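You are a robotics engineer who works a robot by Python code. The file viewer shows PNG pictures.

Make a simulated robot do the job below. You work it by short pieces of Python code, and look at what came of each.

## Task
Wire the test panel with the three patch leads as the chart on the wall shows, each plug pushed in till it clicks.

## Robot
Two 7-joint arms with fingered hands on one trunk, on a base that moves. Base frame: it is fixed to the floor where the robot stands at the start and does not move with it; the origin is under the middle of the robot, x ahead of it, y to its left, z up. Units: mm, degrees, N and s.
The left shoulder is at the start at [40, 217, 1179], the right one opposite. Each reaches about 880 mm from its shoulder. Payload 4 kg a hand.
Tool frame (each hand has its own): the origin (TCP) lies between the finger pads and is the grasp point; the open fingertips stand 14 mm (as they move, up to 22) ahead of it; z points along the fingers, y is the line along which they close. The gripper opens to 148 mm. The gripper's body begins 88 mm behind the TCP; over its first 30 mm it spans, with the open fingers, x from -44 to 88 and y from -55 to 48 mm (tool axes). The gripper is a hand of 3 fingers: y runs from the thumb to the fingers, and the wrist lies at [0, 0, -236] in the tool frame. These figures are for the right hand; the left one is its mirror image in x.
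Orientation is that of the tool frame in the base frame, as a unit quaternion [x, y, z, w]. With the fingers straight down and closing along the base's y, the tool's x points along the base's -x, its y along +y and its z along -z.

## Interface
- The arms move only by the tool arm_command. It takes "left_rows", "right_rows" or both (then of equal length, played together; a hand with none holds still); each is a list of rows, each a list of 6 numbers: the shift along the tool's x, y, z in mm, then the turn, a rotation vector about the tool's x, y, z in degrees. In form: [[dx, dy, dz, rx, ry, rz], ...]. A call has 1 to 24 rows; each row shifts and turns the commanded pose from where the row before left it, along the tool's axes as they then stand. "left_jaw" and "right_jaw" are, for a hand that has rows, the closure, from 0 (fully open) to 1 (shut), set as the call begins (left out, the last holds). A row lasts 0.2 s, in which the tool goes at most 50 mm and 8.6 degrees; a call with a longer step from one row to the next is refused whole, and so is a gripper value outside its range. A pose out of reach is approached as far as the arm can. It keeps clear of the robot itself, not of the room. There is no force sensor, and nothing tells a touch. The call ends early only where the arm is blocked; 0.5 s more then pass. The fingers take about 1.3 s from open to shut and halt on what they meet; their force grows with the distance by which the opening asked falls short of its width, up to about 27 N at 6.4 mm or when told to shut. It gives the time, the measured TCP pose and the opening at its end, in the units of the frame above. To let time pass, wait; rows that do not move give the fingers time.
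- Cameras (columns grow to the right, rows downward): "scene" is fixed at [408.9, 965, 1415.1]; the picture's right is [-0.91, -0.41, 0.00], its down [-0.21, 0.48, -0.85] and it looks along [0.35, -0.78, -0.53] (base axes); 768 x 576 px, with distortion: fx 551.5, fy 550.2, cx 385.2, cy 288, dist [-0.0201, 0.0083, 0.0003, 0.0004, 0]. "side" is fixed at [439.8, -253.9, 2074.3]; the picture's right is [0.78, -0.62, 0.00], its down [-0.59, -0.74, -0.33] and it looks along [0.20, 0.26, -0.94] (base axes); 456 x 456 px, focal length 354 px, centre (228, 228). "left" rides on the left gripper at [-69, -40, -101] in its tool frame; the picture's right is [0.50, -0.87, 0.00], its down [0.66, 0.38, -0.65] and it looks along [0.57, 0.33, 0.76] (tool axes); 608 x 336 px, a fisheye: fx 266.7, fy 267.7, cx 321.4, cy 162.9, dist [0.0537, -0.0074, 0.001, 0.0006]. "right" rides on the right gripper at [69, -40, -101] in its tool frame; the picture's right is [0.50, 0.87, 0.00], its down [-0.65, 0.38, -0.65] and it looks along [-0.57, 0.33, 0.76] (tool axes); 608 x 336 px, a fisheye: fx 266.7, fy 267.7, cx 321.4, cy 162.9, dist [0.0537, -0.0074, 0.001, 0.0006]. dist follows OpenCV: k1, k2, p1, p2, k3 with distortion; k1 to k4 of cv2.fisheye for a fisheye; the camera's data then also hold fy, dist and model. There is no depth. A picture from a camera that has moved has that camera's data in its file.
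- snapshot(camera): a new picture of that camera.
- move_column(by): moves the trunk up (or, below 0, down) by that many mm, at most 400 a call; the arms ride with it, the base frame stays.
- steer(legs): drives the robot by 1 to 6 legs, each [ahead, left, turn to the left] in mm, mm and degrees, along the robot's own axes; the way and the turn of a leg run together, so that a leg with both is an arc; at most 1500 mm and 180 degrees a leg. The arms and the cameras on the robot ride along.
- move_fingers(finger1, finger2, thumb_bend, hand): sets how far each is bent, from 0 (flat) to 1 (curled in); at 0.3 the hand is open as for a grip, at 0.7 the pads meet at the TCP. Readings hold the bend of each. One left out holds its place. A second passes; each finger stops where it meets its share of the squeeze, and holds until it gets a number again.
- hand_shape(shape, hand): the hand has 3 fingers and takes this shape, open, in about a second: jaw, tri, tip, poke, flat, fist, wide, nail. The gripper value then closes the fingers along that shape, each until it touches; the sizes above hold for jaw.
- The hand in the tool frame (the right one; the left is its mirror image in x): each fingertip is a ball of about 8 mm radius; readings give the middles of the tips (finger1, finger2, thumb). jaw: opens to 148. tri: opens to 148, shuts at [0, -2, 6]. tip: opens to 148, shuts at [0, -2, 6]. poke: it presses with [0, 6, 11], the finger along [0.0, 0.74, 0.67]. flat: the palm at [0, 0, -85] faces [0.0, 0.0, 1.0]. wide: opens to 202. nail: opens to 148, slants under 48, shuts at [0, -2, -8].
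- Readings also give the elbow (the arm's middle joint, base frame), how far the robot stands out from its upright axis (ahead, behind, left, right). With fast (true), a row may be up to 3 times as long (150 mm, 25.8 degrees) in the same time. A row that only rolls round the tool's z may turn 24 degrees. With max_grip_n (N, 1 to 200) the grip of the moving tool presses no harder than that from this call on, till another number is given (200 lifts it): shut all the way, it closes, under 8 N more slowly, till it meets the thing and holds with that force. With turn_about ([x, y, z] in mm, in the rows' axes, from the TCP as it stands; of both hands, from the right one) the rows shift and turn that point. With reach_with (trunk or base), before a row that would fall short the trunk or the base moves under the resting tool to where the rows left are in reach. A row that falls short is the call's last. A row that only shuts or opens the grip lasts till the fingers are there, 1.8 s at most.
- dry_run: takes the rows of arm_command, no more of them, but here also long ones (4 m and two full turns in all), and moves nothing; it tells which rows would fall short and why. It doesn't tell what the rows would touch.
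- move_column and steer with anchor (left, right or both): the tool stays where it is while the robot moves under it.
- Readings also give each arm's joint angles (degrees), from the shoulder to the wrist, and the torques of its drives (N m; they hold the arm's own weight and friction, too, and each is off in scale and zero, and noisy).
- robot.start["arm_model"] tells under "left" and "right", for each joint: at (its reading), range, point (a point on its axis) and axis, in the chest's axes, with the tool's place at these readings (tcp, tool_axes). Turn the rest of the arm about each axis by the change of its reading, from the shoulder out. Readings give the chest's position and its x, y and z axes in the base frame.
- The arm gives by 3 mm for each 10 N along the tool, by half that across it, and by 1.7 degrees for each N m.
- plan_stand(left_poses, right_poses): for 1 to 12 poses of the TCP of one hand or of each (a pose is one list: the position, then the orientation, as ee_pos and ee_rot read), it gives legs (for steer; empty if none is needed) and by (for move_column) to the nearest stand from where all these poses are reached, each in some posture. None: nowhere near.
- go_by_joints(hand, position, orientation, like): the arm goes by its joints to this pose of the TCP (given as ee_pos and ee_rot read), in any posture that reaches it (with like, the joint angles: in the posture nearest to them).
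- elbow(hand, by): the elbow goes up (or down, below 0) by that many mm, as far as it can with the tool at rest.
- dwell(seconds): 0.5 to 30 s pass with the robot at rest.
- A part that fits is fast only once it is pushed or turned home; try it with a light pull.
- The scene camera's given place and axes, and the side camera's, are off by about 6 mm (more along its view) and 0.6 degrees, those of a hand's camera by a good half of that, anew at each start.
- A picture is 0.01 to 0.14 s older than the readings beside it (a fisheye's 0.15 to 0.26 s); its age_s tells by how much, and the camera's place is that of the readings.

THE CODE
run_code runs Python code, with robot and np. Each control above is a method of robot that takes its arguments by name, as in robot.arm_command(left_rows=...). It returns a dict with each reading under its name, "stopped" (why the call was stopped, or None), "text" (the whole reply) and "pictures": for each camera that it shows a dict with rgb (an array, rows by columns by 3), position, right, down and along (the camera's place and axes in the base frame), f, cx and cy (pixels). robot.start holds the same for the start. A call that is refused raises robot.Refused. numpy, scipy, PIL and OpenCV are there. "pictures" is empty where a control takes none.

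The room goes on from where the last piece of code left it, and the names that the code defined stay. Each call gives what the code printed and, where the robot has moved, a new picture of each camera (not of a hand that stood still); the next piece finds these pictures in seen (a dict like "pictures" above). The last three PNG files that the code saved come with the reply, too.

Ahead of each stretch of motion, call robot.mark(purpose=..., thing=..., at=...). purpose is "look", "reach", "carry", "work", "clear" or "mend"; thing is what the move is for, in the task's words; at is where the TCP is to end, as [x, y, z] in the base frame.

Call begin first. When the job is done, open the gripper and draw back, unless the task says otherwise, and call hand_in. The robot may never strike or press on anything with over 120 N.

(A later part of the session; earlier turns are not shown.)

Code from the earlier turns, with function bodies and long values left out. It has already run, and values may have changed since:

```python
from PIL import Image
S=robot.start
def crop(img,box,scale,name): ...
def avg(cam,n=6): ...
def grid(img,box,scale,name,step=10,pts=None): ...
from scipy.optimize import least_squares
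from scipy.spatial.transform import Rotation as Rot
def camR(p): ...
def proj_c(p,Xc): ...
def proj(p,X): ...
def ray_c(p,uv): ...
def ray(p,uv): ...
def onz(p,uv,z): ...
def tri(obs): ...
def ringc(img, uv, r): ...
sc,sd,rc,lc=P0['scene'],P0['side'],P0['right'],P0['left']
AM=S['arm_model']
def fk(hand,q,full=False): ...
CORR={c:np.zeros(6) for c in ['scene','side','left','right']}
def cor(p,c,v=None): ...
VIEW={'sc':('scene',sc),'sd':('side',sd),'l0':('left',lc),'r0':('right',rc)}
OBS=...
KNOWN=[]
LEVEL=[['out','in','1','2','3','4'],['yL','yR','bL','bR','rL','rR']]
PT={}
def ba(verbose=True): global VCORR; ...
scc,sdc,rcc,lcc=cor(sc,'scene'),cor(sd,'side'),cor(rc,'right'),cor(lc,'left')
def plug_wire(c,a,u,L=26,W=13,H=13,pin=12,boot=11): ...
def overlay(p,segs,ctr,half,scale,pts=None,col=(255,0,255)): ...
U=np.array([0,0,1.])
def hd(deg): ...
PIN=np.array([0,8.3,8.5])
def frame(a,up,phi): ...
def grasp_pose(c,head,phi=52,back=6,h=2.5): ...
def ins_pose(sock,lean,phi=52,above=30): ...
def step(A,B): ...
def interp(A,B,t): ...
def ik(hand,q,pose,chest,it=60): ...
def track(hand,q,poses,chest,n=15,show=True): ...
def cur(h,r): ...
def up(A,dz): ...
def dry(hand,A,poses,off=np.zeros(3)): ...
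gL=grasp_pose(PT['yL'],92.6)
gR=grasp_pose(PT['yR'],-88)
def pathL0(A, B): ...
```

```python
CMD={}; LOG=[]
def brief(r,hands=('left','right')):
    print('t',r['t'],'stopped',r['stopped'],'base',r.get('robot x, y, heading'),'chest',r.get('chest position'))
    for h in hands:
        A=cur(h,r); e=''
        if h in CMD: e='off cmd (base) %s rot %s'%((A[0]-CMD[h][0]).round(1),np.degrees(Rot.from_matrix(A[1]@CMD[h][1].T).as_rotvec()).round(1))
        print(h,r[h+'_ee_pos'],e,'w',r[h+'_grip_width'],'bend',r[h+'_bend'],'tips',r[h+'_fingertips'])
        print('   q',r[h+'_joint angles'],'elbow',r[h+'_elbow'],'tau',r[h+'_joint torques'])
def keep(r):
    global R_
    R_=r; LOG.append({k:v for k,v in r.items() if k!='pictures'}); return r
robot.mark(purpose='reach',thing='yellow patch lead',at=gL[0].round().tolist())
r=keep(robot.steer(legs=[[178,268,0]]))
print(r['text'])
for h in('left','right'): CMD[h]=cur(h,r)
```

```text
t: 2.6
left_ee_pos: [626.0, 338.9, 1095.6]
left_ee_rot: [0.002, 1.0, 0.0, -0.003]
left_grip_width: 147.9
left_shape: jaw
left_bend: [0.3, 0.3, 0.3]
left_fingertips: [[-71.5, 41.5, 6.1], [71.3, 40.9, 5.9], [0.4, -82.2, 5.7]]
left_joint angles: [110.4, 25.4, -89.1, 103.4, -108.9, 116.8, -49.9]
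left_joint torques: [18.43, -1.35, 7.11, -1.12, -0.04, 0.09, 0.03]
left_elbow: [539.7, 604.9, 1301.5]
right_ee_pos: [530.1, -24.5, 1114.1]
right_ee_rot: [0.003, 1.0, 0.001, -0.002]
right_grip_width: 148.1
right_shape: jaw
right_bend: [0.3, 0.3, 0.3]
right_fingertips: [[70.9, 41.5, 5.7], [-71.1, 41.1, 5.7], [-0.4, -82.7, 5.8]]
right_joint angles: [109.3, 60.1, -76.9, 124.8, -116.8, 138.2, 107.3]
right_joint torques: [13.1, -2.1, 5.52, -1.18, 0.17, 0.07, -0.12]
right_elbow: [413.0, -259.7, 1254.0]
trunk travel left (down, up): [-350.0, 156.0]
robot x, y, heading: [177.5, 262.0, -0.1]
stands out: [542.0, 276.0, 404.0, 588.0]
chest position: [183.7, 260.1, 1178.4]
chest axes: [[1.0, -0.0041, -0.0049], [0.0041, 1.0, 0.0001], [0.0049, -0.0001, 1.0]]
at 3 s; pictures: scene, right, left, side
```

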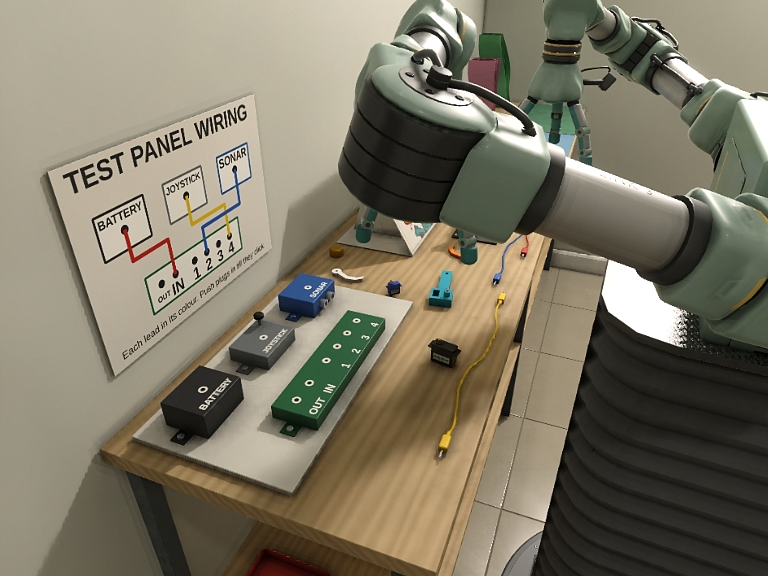

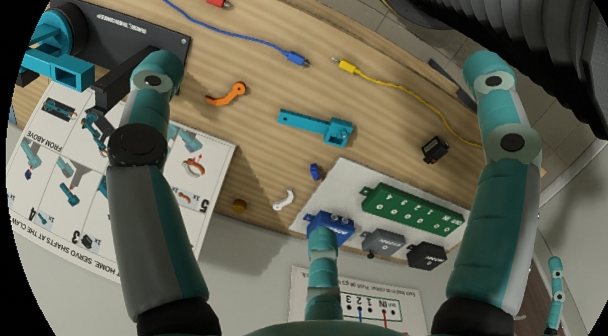

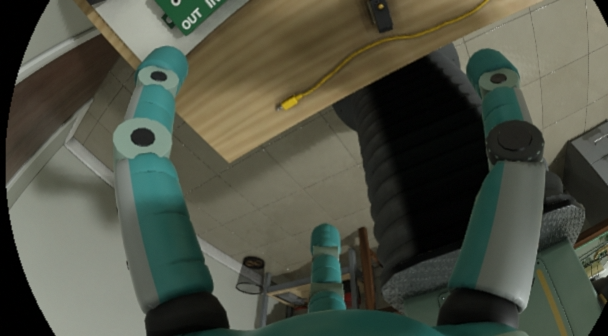

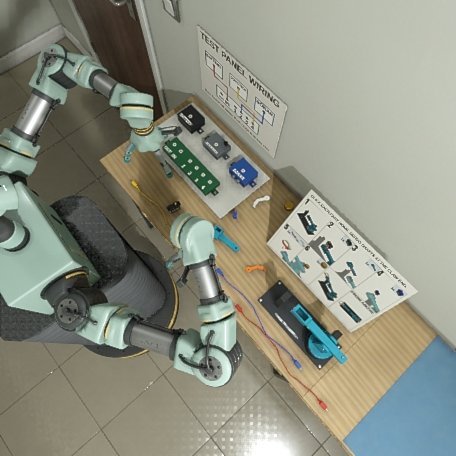

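```python
l1=avg('left'); r1=avg('right')
VIEW['l1']=('left',l1); VIEW['r1']=('right',r1)
for h,p in(('left',l1),('right',r1)):
    Q=cur(h,R_)[1]; print(h,Q.T@(p['position']-R_[h+'_ee_pos']),np.round(Q.T@camR(p),4).tolist())
l1c,r1c=cor(l1,'left'),cor(r1,'right')
def pw(c,head): return plug_wire(c,hd(head),U,24,12,12,12,11)
HEAD={'yL':92.5,'yR':-88,'bL':92,'rL':92,'bR':-87.6,'rR':-87.6}
ims=[overlay(l1c,pw(PT['yL'],HEAD['yL']),PT['yL'],20,12)]+[overlay(r1c,pw(PT[k],HEAD[k]),PT[k],20,12) for k in['yR','bL']]
ims2=[overlay(r1c,[],PT[k],20,12,proj(r1c,np.array([PT[k]]))) for k in['orange','tealhole','screw']]
Image.fromarray(np.vstack([np.hstack(ims),np.hstack(ims2)])).save('a.png')
ks=['bat','joy','son','out','in','1','2','3','4','plateFR']
print(dict(zip(ks,proj(r1c,np.array([PT[k] for k in ks])).round(1).tolist())))
grid(r1['rgb'],(300,150,470,280),8,'b.png',10,proj(r1c,np.array([PT[k] for k in ks])))
print(proj(l1c,PT['yL']),proj(r1c,np.array([PT[k] for k in['yR','bL','orange','tealhole','screw']])))
```

```text
left [ -68.35  -38.43 -100.91] [[0.4986, 0.6564, 0.5662], [-0.8669, 0.3769, 0.3263], [0.0007, -0.6535, 0.7569]]
right [  68.07  -39.5  -101.61] [[0.5018, -0.6542, -0.5659], [0.865, 0.3797, 0.328], [0.0003, -0.6541, 0.7564]]
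{'bat': [427.7, 261.6], 'joy': [383.5, 246.0], 'son': [329.2, 233.9], 'out': [445.6, 228.2], 'in': [435.2, 224.6], '1': [418.6, 219.0], '2': [406.1, 214.8], '3': [392.6, 210.1], '4': [378.1, 205.0], 'plateFR': [338.0, 155.3]}
[[291.62 101.23]] [[344.93  63.6 ]
 [293.62  55.85]
 [237.    86.12]
 [281.81 115.54]
 [181.44  38.4 ]]
at 3 s; pictures: a.png, b.png
```

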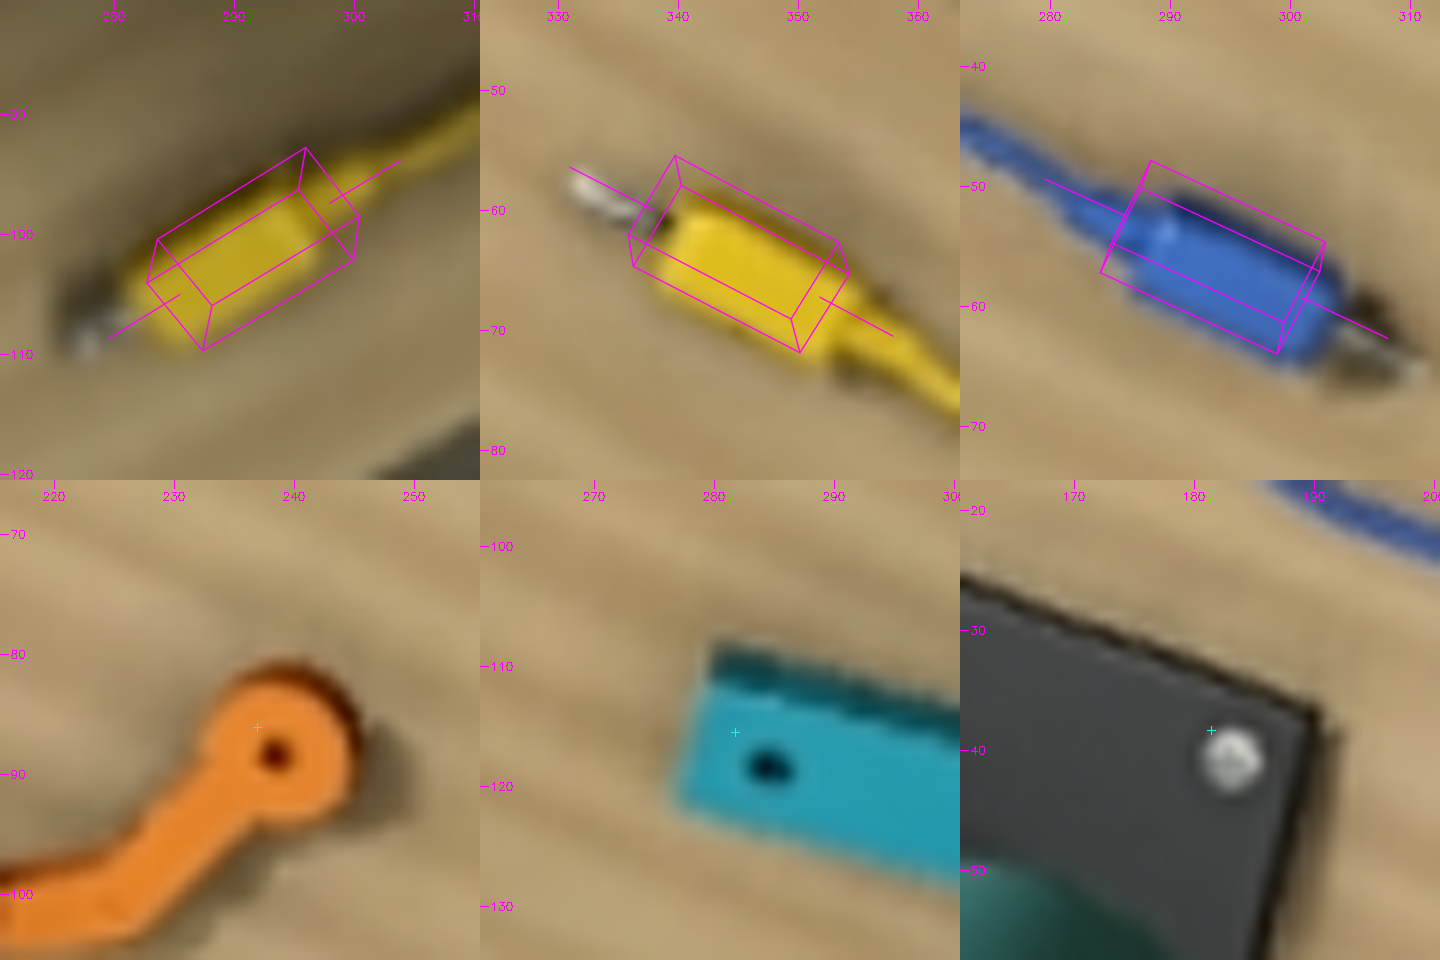

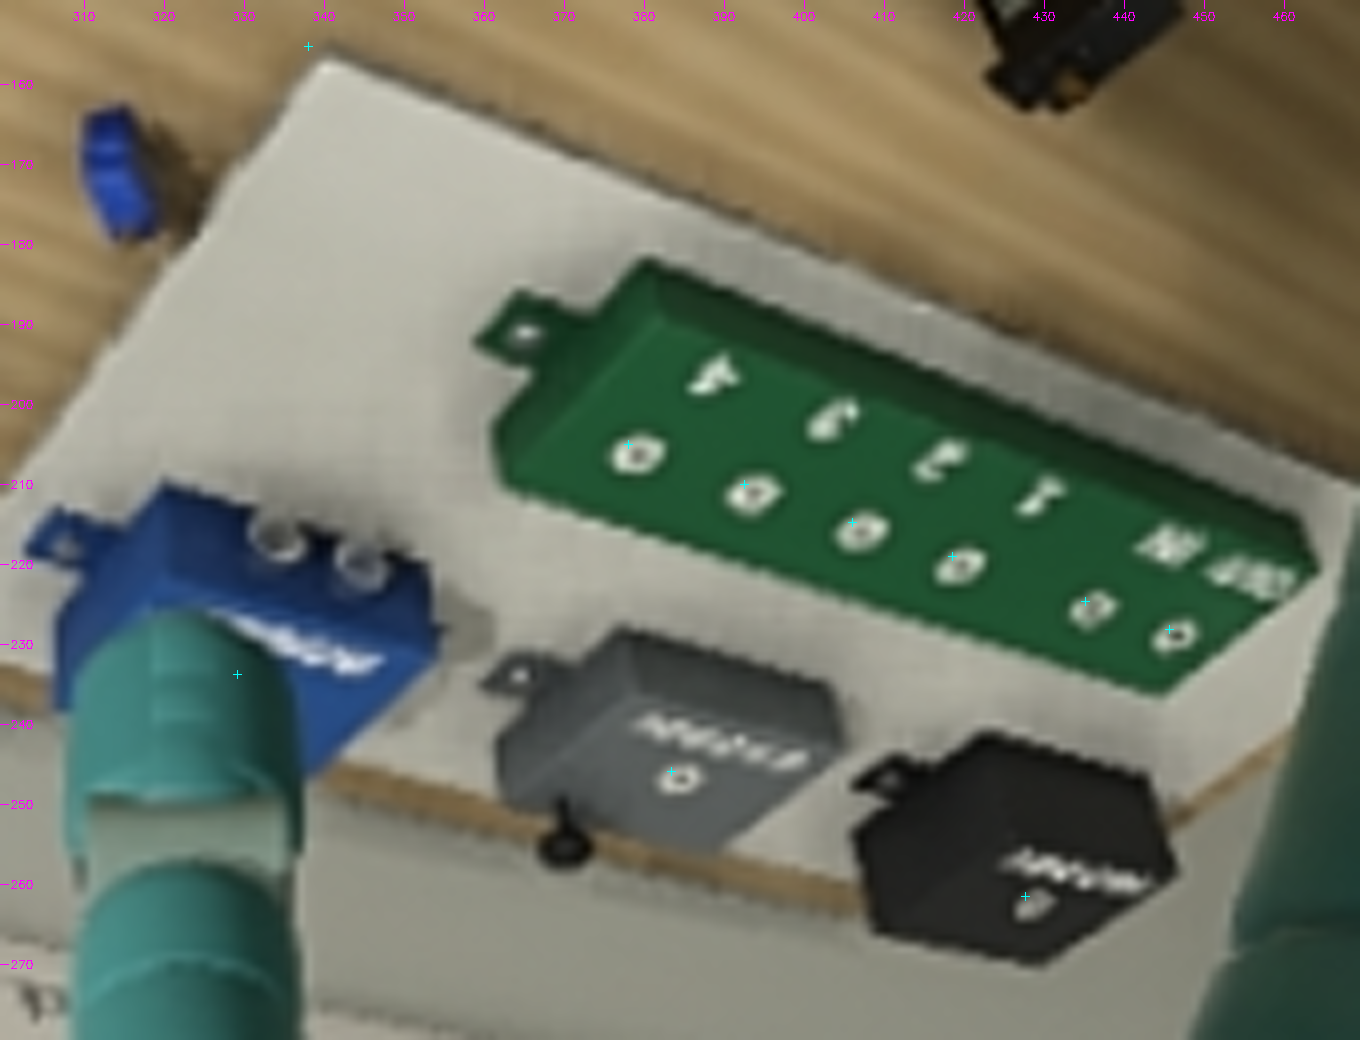

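```python
import inspect
for k,uv in {'yR':(346.5,65.8),'bL':(295.4,58.1),'orange':(238.4,88.4),'tealhole':(284.5,118.4),'screw':(183.1,40.7),'plateFR':(340,156.3)}.items(): OBS.append((k,'r1',np.array(uv),0.5))
for k,uv in {'4':(379.2,206.2),'3':(393.7,211.2),'2':(407.2,215.9),'1':(419.4,220.2),'in':(436.1,225.6),'out':(446.3,228.9),'joy':(384.5,246.8),'bat':(428.6,262.6)}.items(): OBS.append((k,'r1',np.array(uv),0.3))
OBS.append(('yL','l1',np.array((289.3,102.4)),0.5))
def ba(verbose=True,vs=(0.7,0.12)):
    names=sorted({o[0] for o in OBS})
    for n in names:
        if n not in PT: PT[n]=tri([(cor(VIEW[v][1],VIEW[v][0]),uv) for k,v,uv,s in OBS if k==n])[0]
    cams=list(CORR); hv=[v for v in VIEW if VIEW[v][0] in('left','right')]
    byv={v:([names.index(o[0]) for o in OBS if o[1]==v],np.array([o[2] for o in OBS if o[1]==v]).reshape(-1,2),np.array([o[3] for o in OBS if o[1]==v]),
            np.array([o[0] for o in KNOWN if o[1]==v]).reshape(-1,3),np.array([o[2] for o in KNOWN if o[1]==v]).reshape(-1,2),np.array([o[3] for o in KNOWN if o[1]==v])) for v in VIEW}
    x0=np.r_[np.concatenate([CORR[c] for c in cams]),np.zeros(6*len(hv)),np.concatenate([PT[n] for n in names])]
    n0=24+6*len(hv)
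    def f(x,show=False):
        C=x[:24].reshape(4,6); V=x[24:n0].reshape(-1,6); X=x[n0:].reshape(-1,3); r=[]
        for v,(c,p) in VIEW.items():
            vv=C[cams.index(c)]+(V[hv.index(v)] if v in hv else 0)
            q=cor(p,c,vv); idx,uv,s,KX,kuv,ks=byv[v]
            if idx:
                e=proj(q,X[idx])-uv; r.append((e/s[:,None]).ravel())
                if show: print(v,{names[i]:tuple(np.round(a,1).tolist()) for i,a,ss in zip(idx,e,s) if np.abs(a).max()>1.5*ss},'rms',np.sqrt((e**2).mean()).round(2),V[hv.index(v)] if v in hv else '')
            if len(KX):
                e=proj(q,KX)-kuv; r.append((e/ks[:,None]).ravel())
                if show: print(v,'known',np.round(e,1).tolist())
        for i,c in enumerate(cams):
            r.append(C[i]/(np.array([4,4,7,.4,.4,.4]) if c in('scene','side') else np.array([2.5,2.5,3,.25,.25,.25])))
        r.append((V/np.array([vs[0]]*3+[vs[1]]*3)).ravel())
        for L in LEVEL:
            z=X[[names.index(n) for n in L if n in names],2]; r.append((z-z.mean())/0.3)
        return np.concatenate(r)
    o=least_squares(f,x0,loss='soft_l1',f_scale=2)
    if verbose: f(o.x,True)
    for i,c in enumerate(cams): CORR[c]=o.x[6*i:6*i+6]
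    for i,n in enumerate(names): PT[n]=o.x[n0+3*i:n0+3*i+3]
    global VCORR,scc,sdc
    VCORR={v:o.x[24+6*i:30+6*i] for i,v in enumerate(hv)}
    scc,sdc=cor(sc,'scene'),cor(sd,'side')
    cov=np.linalg.pinv(o.jac.T@o.jac); sdv=np.sqrt(np.diag(cov))
    if verbose:
        for i,c in enumerate(cams): print(c,CORR[c],sdv[6*i:6*i+6])
        print('; '.join('%s %s'%(n,PT[n].round(1)) for n in names)); print('sd',sdv[n0:].reshape(-1,3).mean(0))
ba()

from scipy.interpolate import CubicSpline
from scipy.spatial.transform import RotationSpline
def dense(A,poses,N=400):
    P=[A]+list(poses)
    d=[max(np.linalg.norm(P[i+1][0]-P[i][0])/45,np.linalg.norm(step(P[i],P[i+1])[3:])/8,1e-3) for i in range(len(P)-1)]
    s=np.r_[0,np.cumsum(d)]; t=np.linspace(0,s[-1],N)
    pos=[];rot=[]
    for x in t:
        i=min(np.searchsorted(s,x,'right')-1,len(P)-2); q=interp(P[i],P[i+1],(x-s[i])/d[i]); pos.append(q[0]); rot.append(Rot.from_matrix(q[1]).as_quat())
    pos=np.array(pos); rot=np.array(rot)
    for i in range(1,N):
        if rot[i]@rot[i-1]<0: rot[i]*=-1
    if len(P)>2:  # round the corners
        from scipy.ndimage import gaussian_filter1d
        sg=min(0.3*min(d),1.2)/s[-1]*N
        def sm(a):
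            b=np.vstack([2*a[0]-a[:0:-1],a,2*a[-1]-a[-2::-1]]); return gaussian_filter1d(b,max(sg,0.1),axis=0)[N-1:2*N-1]
        pos=sm(pos); rot=sm(rot)
    return pos,Rot.from_quat(rot).as_matrix()
def path_rows(A,poses,n=None,v=40,w=8.2,ease=True):
    pos,rot=dense(A,poses)
    dl=np.maximum(np.linalg.norm(np.diff(pos,axis=0),axis=1)/v,np.degrees(Rot.from_matrix(np.einsum('nji,njk->nik',rot[:-1],rot[1:])).magnitude())/w)+1e-9
    s=np.r_[0,np.cumsum(dl)]
    need=max(int(np.ceil(s[-1]+(1.0 if ease else 0))),1)
    n=need if n is None else max(n,need)
    wt=np.ones(n)
    if ease and n>=3: wt[0]=wt[-1]=0.5
    ts=np.cumsum(wt)/wt.sum()*s[-1]; out=[]; C=A
    for j,x in enumerate(ts):
        i=min(np.searchsorted(s,x,'right')-1,len(s)-2)
        B=interp((pos[i],rot[i]),(pos[i+1],rot[i+1]),(x-s[i])/dl[i]) if j<n-1 else poses[-1]
        out.append(step(C,B)); C=B
    return out
def apply(A,rows):
    p,Q=A
    for r in rows: p=p+Q@np.array(r[:3]); Q=Q@Rot.from_rotvec(np.radians(r[3:])).as_matrix()
    return p,Q
def go(left=None,right=None,n=None,v=40,w=8.2,ease=True,check=True,quiet=False,**kw):
    T={h:(p if isinstance(p,list) else [p]) for h,p in(('left',left),('right',right)) if p is not None}
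    n=max(len(path_rows(CMD[h],T[h],n,v,w,ease)) for h in T)
    rows={h:[np.round(x,3).tolist() for x in path_rows(CMD[h],T[h],n,v,w,ease)] for h in T}
    for i in range(0,n,24):
        part={h+'_rows':rows[h][i:i+24] for h in T}
        if check:
            t=robot.dry_run(**part)['text']
            if not t.startswith('every row'): print('DRY:',t); return None
        r=keep(robot.arm_command(**part,**kw))
        for h in T: CMD[h]=apply(CMD[h],rows[h][i:i+24])
        if r['stopped']: print('STOPPED',r['text']); break
    if not quiet: print('rows',n); brief(r,list(T))
    return r
gL=grasp_pose(PT['yL'],92.5)
tgt=up(gL,60)
M=((CMD['left'][0]+tgt[0])/2+U*25,frame(hd(5),U,20))
rows=path_rows(CMD['left'],[M,tgt]); print(len(rows),np.abs(rows).max(0))
print(robot.dry_run(left_rows=[r.tolist() for r in rows[:24]])['text'])
```

```text
sc {} rms 0.12 
sc known [[1.0, 0.2], [-0.6, -0.3], [0.1, 0.0]]
sd {} rms 0.12 
sd known [[-0.1, 0.5], [0.5, -0.0], [-0.4, -0.5], [0.5, 0.1], [-0.4, 1.5], [-0.9, 0.5]]
l0 {} rms 0.03 [-0.37  0.23  0.14 -0.03 -0.03 -0.01]
l0 known [[-0.5, -0.2], [-0.1, 0.3], [-1.2, 0.8]]
r0 {} rms 0.32 [ 0.24  0.45  0.39 -0.04  0.09 -0.01]
r0 known [[-1.2, 1.9], [0.3, -0.6], [0.5, -0.1], [-2.0, -0.1]]
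l1 {} rms 0.14 [ 0.2  -0.15 -0.01  0.03  0.04  0.01]
r1 {} rms 0.14 [-0.36 -0.45 -0.29  0.08 -0.07  0.03]
scene [-1.77  5.2  -6.92  0.08  0.34 -0.04] [2.32 1.73 3.48 0.13 0.13 0.17]
side [-0.23  3.46 -0.49  0.06  0.69 -0.05] [3.04 3.12 2.42 0.15 0.15 0.13]
left [-2.28  0.91  2.64  0.03  0.04  0.02] [1.03 0.99 1.18 0.2  0.19 0.18]
right [-1.39 -0.05  1.8   0.16  0.06  0.05] [0.93 0.92 0.98 0.16 0.14 0.14]
1 [771.6 377.2 850.7]; 2 [773.2 337.5 850.8]; 3 [774.9 297.4 850.8]; 4 [776.7 257.3 850.8]; bL [592.7 -34.1 825.3]; bR [ 601.3 -440.2  825.3]; bat [889.  530.2 871.2]; in [768.8 435.2 850.7]; joy [895.7 370.6 854.7]; orange [679.6 -93.3 826.2]; out [767.1 475.1 850.7]; plateFR [720.4 123.1 825.6]; rL [ 564.9 -176.3  825.3]; rR [ 583.1 -581.2  825.3]; screw [ 642.8 -204.4  824.8]; screw2 [ 734.8 -199.6  825. ]; son [902.7 211.3 862.8]; tealhole [693.7  -3.9 828.6]; yL [548.  443.6 825.4]; yR [565.4  38.6 825.3]
sd [1.45 1.56 1.69]
24 [ 4.54  6.36 10.19  2.27  4.63  7.96]
every row is in reach
left fingertips at the last pose, as now bent (base frame): [[478.0, 413.0, 865.0], [620.0, 419.0, 865.0], [545.0, 491.0, 962.0]]
at 3 s; pictures: scene, side
```

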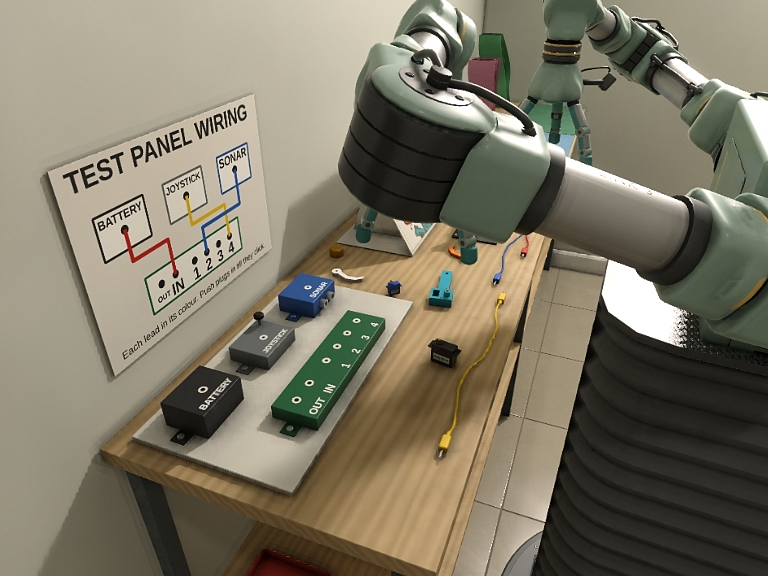

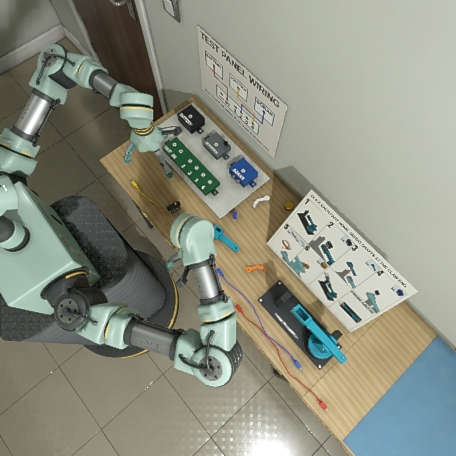

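```python
robot.mark(purpose='reach',thing='left plug of the yellow lead',at=gL[0].round().tolist())
r=go(left=[M,tgt],left_jaw=0.78)
l2=avg('left'); s2=avg('scene'); r2=avg('right')
l2c=cor(l2,'left'); s2c=cor(s2,'scene'); r2c=cor(r2,'right')
def tipsW(h,r=None):
    r=r or R_; A=cur(h,r); return np.array(r[h+'_fingertips'])@A[1].T+A[0]
print(tipsW('left'))
grid(l2['rgb'],(200,40,450,336),4,'a.png',20,proj(l2c,np.vstack([tipsW('left'),PT['yL']])))
Image.fromarray(overlay(s2c,[],tipsW('left').mean(0),90,6,proj(s2c,tipsW('left')))).save('b.png')
```

```text
rows 24
t 8.0 stopped None base [177.4, 261.9, -0.1] chest [183.7, 259.0, 1181.3]
left [548.7, 434.5, 900.5] off cmd (base) [ 0.3 -1.5  0.8] rot [ 0.2 -0.1  0.1] w 33.0 bend [0.62, 0.61, 0.61] tips [[-20.2, 12.2, 5.3], [21.3, 13.3, 4.6], [0.4, -23.9, 5.7]]
   q [93.8, 6.0, -121.4, 110.0, -138.1, 141.9, 141.2] elbow [585.5, 485.0, 1189.6] tau [17.52, 0.39, 5.52, 0.31, 0.19, 0.65, -0.01]
[[528.7  430.29 887.56]
 [570.21 430.96 887.22]
 [548.19 453.65 915.89]]
at 8 s; pictures: scene, left, side, a.png, b.png
```

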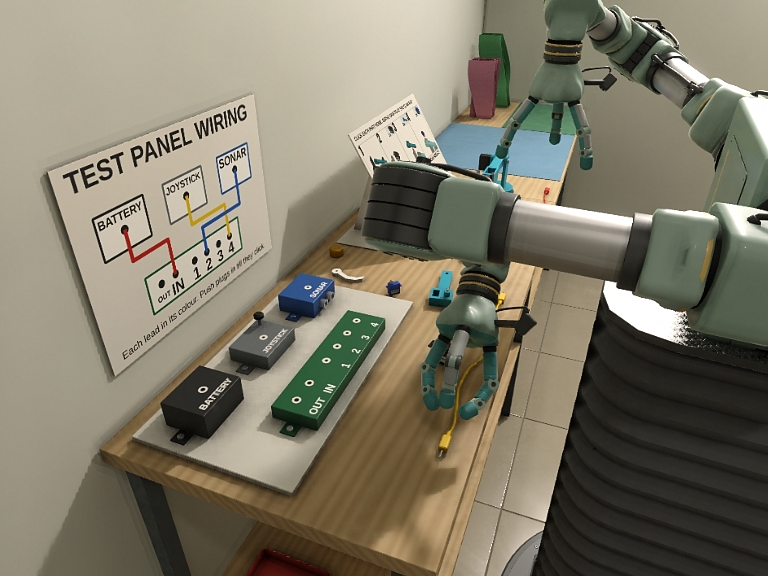

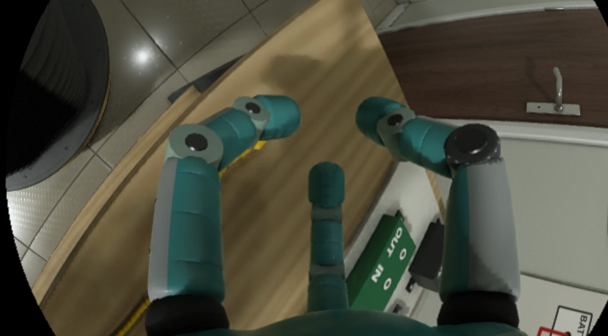

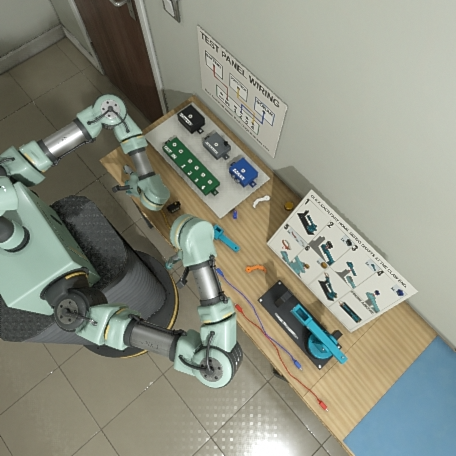

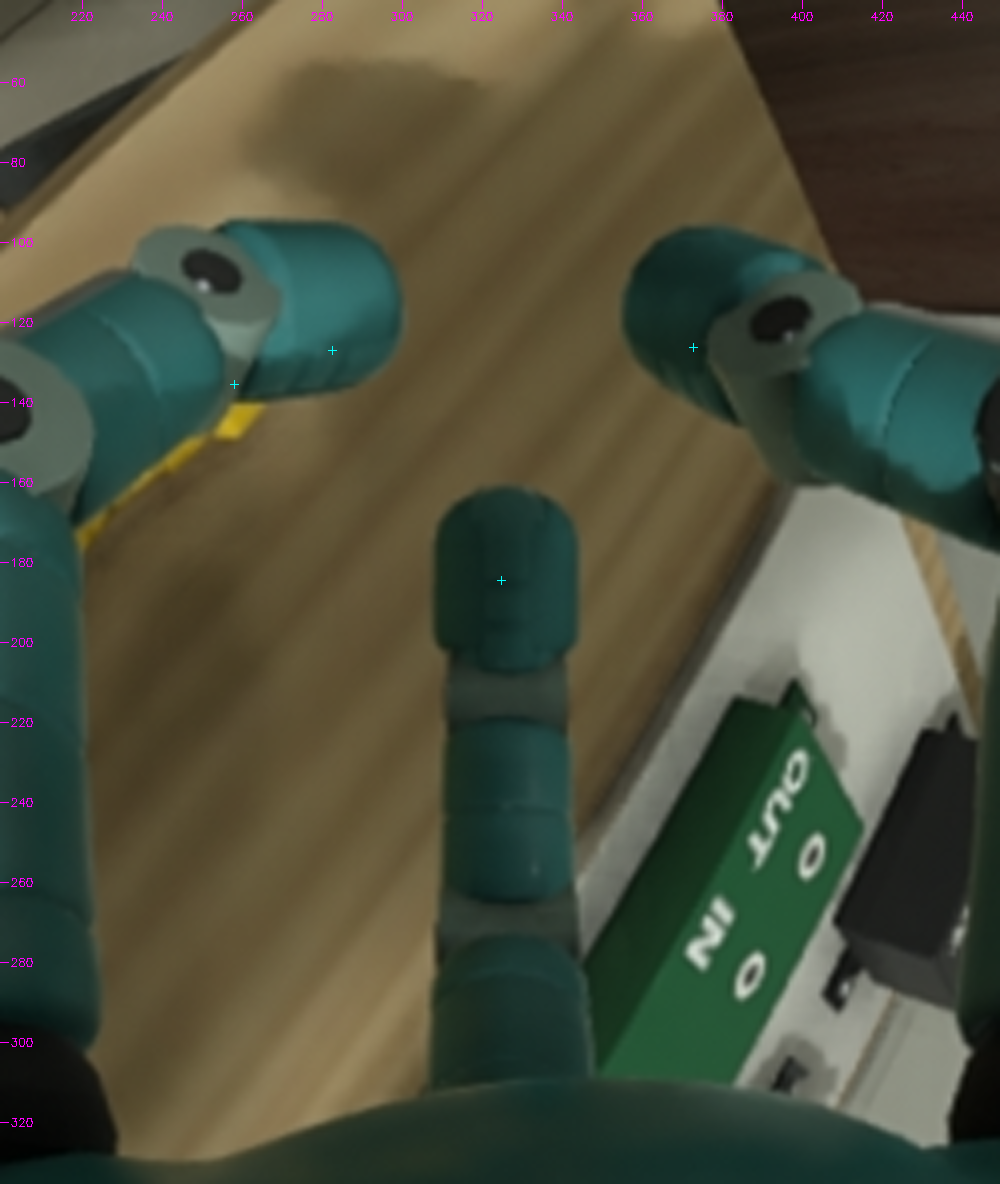

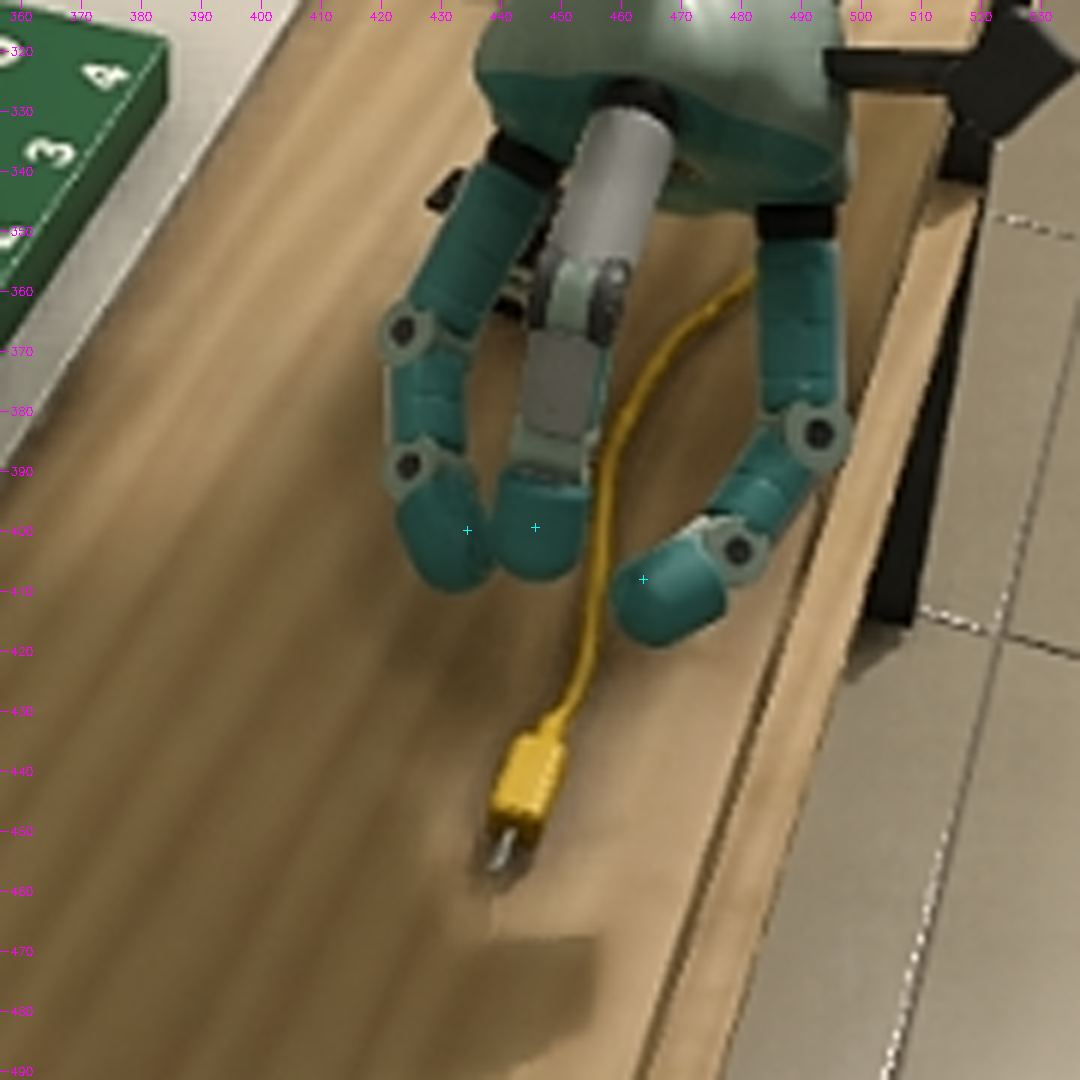

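```python
A=cur('left',R_)
def toT(X,A): return (np.atleast_2d(X)-A[0])@A[1]
for k,a,b in [('f1 mid cap',(493,383.8),(196,142)),('f1 dist cap',(479.5,403.5),(252.5,107.3)),('f1 tip',(466,411.5),(279.5,116)),('f2 tip',(431.7,402.5),(326,178.5)),('th tip',(446.3,400.5),(376,117))]:
    X,res=tri([(s2c,np.array(a)),(l2c,np.array(b))]); T=toT(X,A)[0]; print(k,T,'r',np.hypot(*T[:2]).round(1),res,np.linalg.norm(X-l2c['position']),np.linalg.norm(X-s2c['position']))
print(proj(l2c,np.array([PT[k] for k in['out','in']])), ringc(l2['rgb'],(402.5,253.5),9),ringc(l2['rgb'],(387,283.5),9))
print(proj(r2c,tipsW('left')))
grid(r2['rgb'],(440,80,608,260),6,'a.png',10,proj(r2c,tipsW('left')))
grid(l2['rgb'],(140,80,320,220),7,'b.png',10)
grid(l2['rgb'],(340,80,520,220),7,'c.png',10)
```

```text
f1 mid cap [-49.91  17.16 -37.55] r 52.8 [array([0.01, 0.01]), array([0.04, 0.04])] 82.46721122650125 775.5278803286662
f1 dist cap [-39.27  11.87  -5.98] r 41.0 [array([0.09, 0.05]), array([0.21, 0.25])] 107.47916582209506 765.6997893524263
f1 tip [-24.31  11.71   8.99] r 27.0 [array([-0.04, -0.03]), array([-0.09, -0.11])] 124.92673877703025 764.9530034829831
f2 tip [23.02 12.91  9.63] r 26.4 [array([0.45, 0.56]), array([1.01, 1.38])] 149.42098605577684 773.1255544305504
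th tip [ -1.72 -27.14   7.67] r 27.2 [array([0.28, 0.3 ]), array([0.68, 0.92])] 125.0061660730114 730.1765674405864
[[400.88 257.92]
 [385.29 287.65]] (array([402.53, 253.65]), array([ 5.54, 11.81])) (array([387.02, 283.43]), array([ 5.89, 12.55]))
[[520.52 171.37]
 [505.63 184.63]
 [524.75 191.37]]
at 8 s; pictures: a.png, b.png, c.png
```

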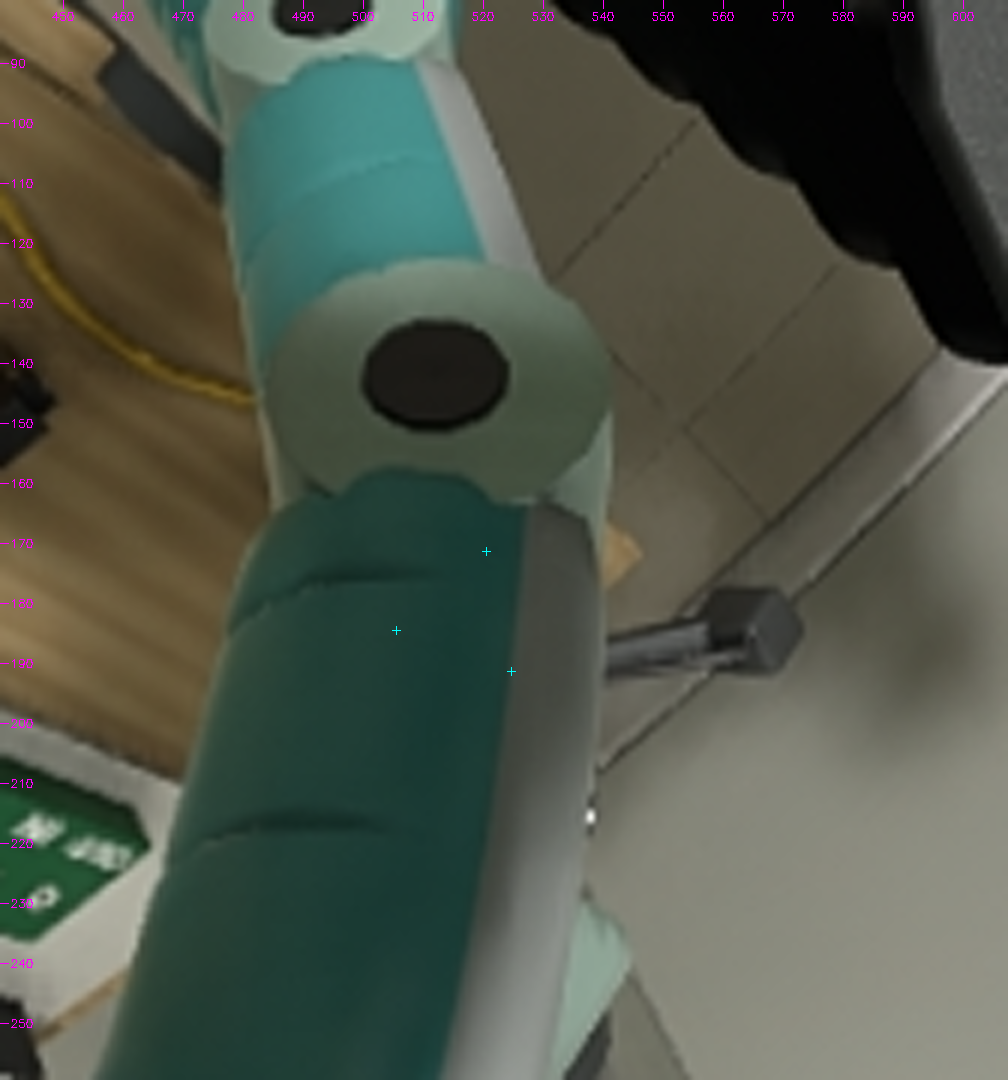

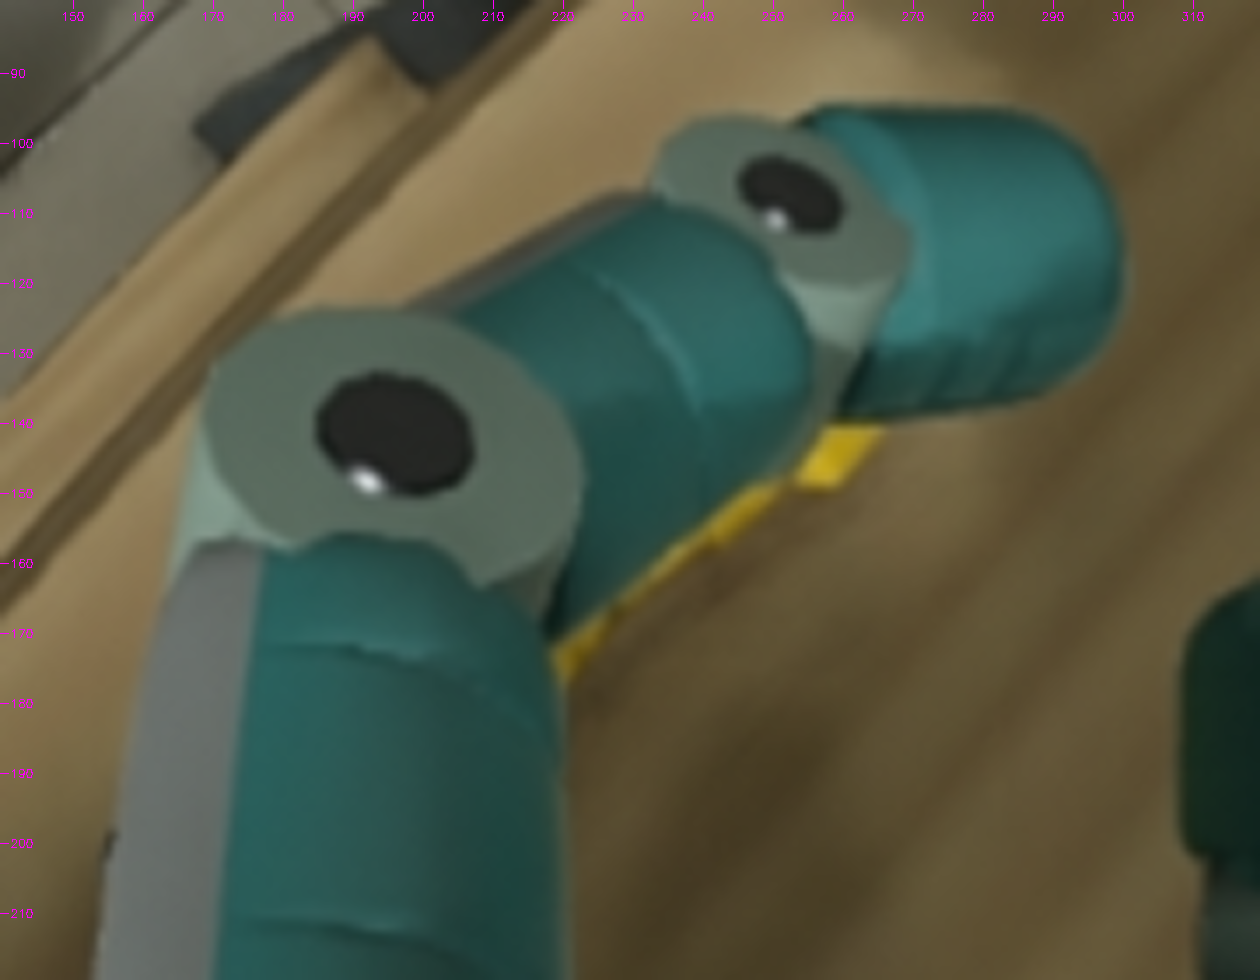

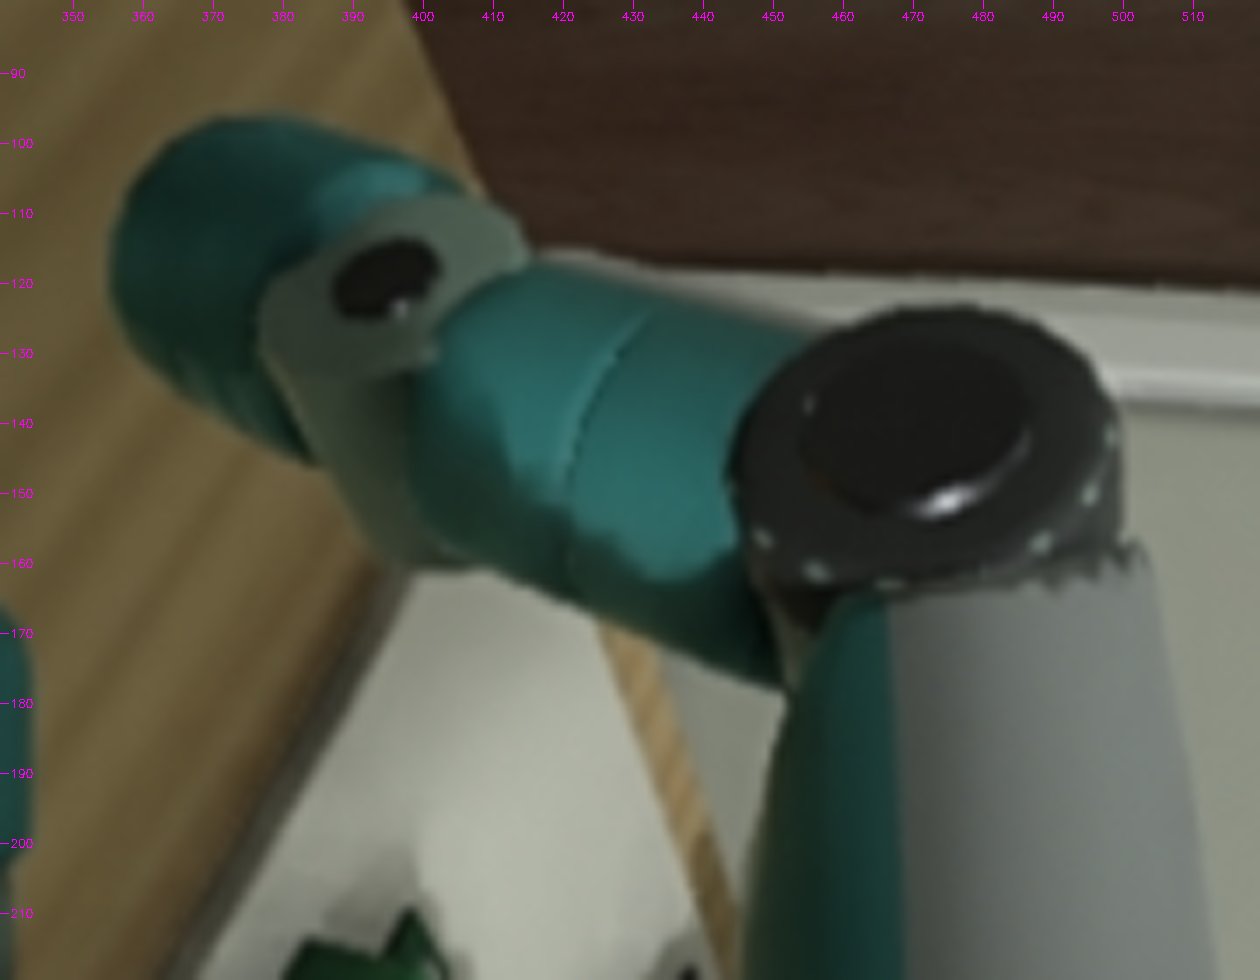

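```python
VIEW['l2']=('left',l2)
OBS+= [('out','l2',np.array([402.53,253.65]),0.3),('in','l2',np.array([387.02,283.43]),0.3)]
ims=[grid(sc['rgb'],(275,470,315,510),10,None,5),grid(sd['rgb'],(130,120,170,160),10,None,5),grid(l0:=lc['rgb'],(25,65,65,105),10,None,5),grid(l1['rgb'],(150,55,190,95),10,None,5)]
ims2=[grid(sc['rgb'],(270,410,310,450),10,None,5),grid(l2['rgb'],(380,195,420,235),10,None,5),grid(l2['rgb'],(380,145,420,185),10,None,5),grid(l1['rgb'],(150,0,190,40),10,None,5)]
ims3=[grid(sd['rgb'],(85,140,125,180),10,None,5),grid(l1['rgb'],(210,140,250,180),10,None,5),grid(lc['rgb'],(85,130,125,170),10,None,5),grid(l2['rgb'],(335,0,375,40),10,None,5)]
Image.fromarray(np.vstack([np.hstack(ims),np.hstack(ims2),np.hstack(ims3)])).save('a.png')
```

```text
at 8 s; pictures: a.png
```

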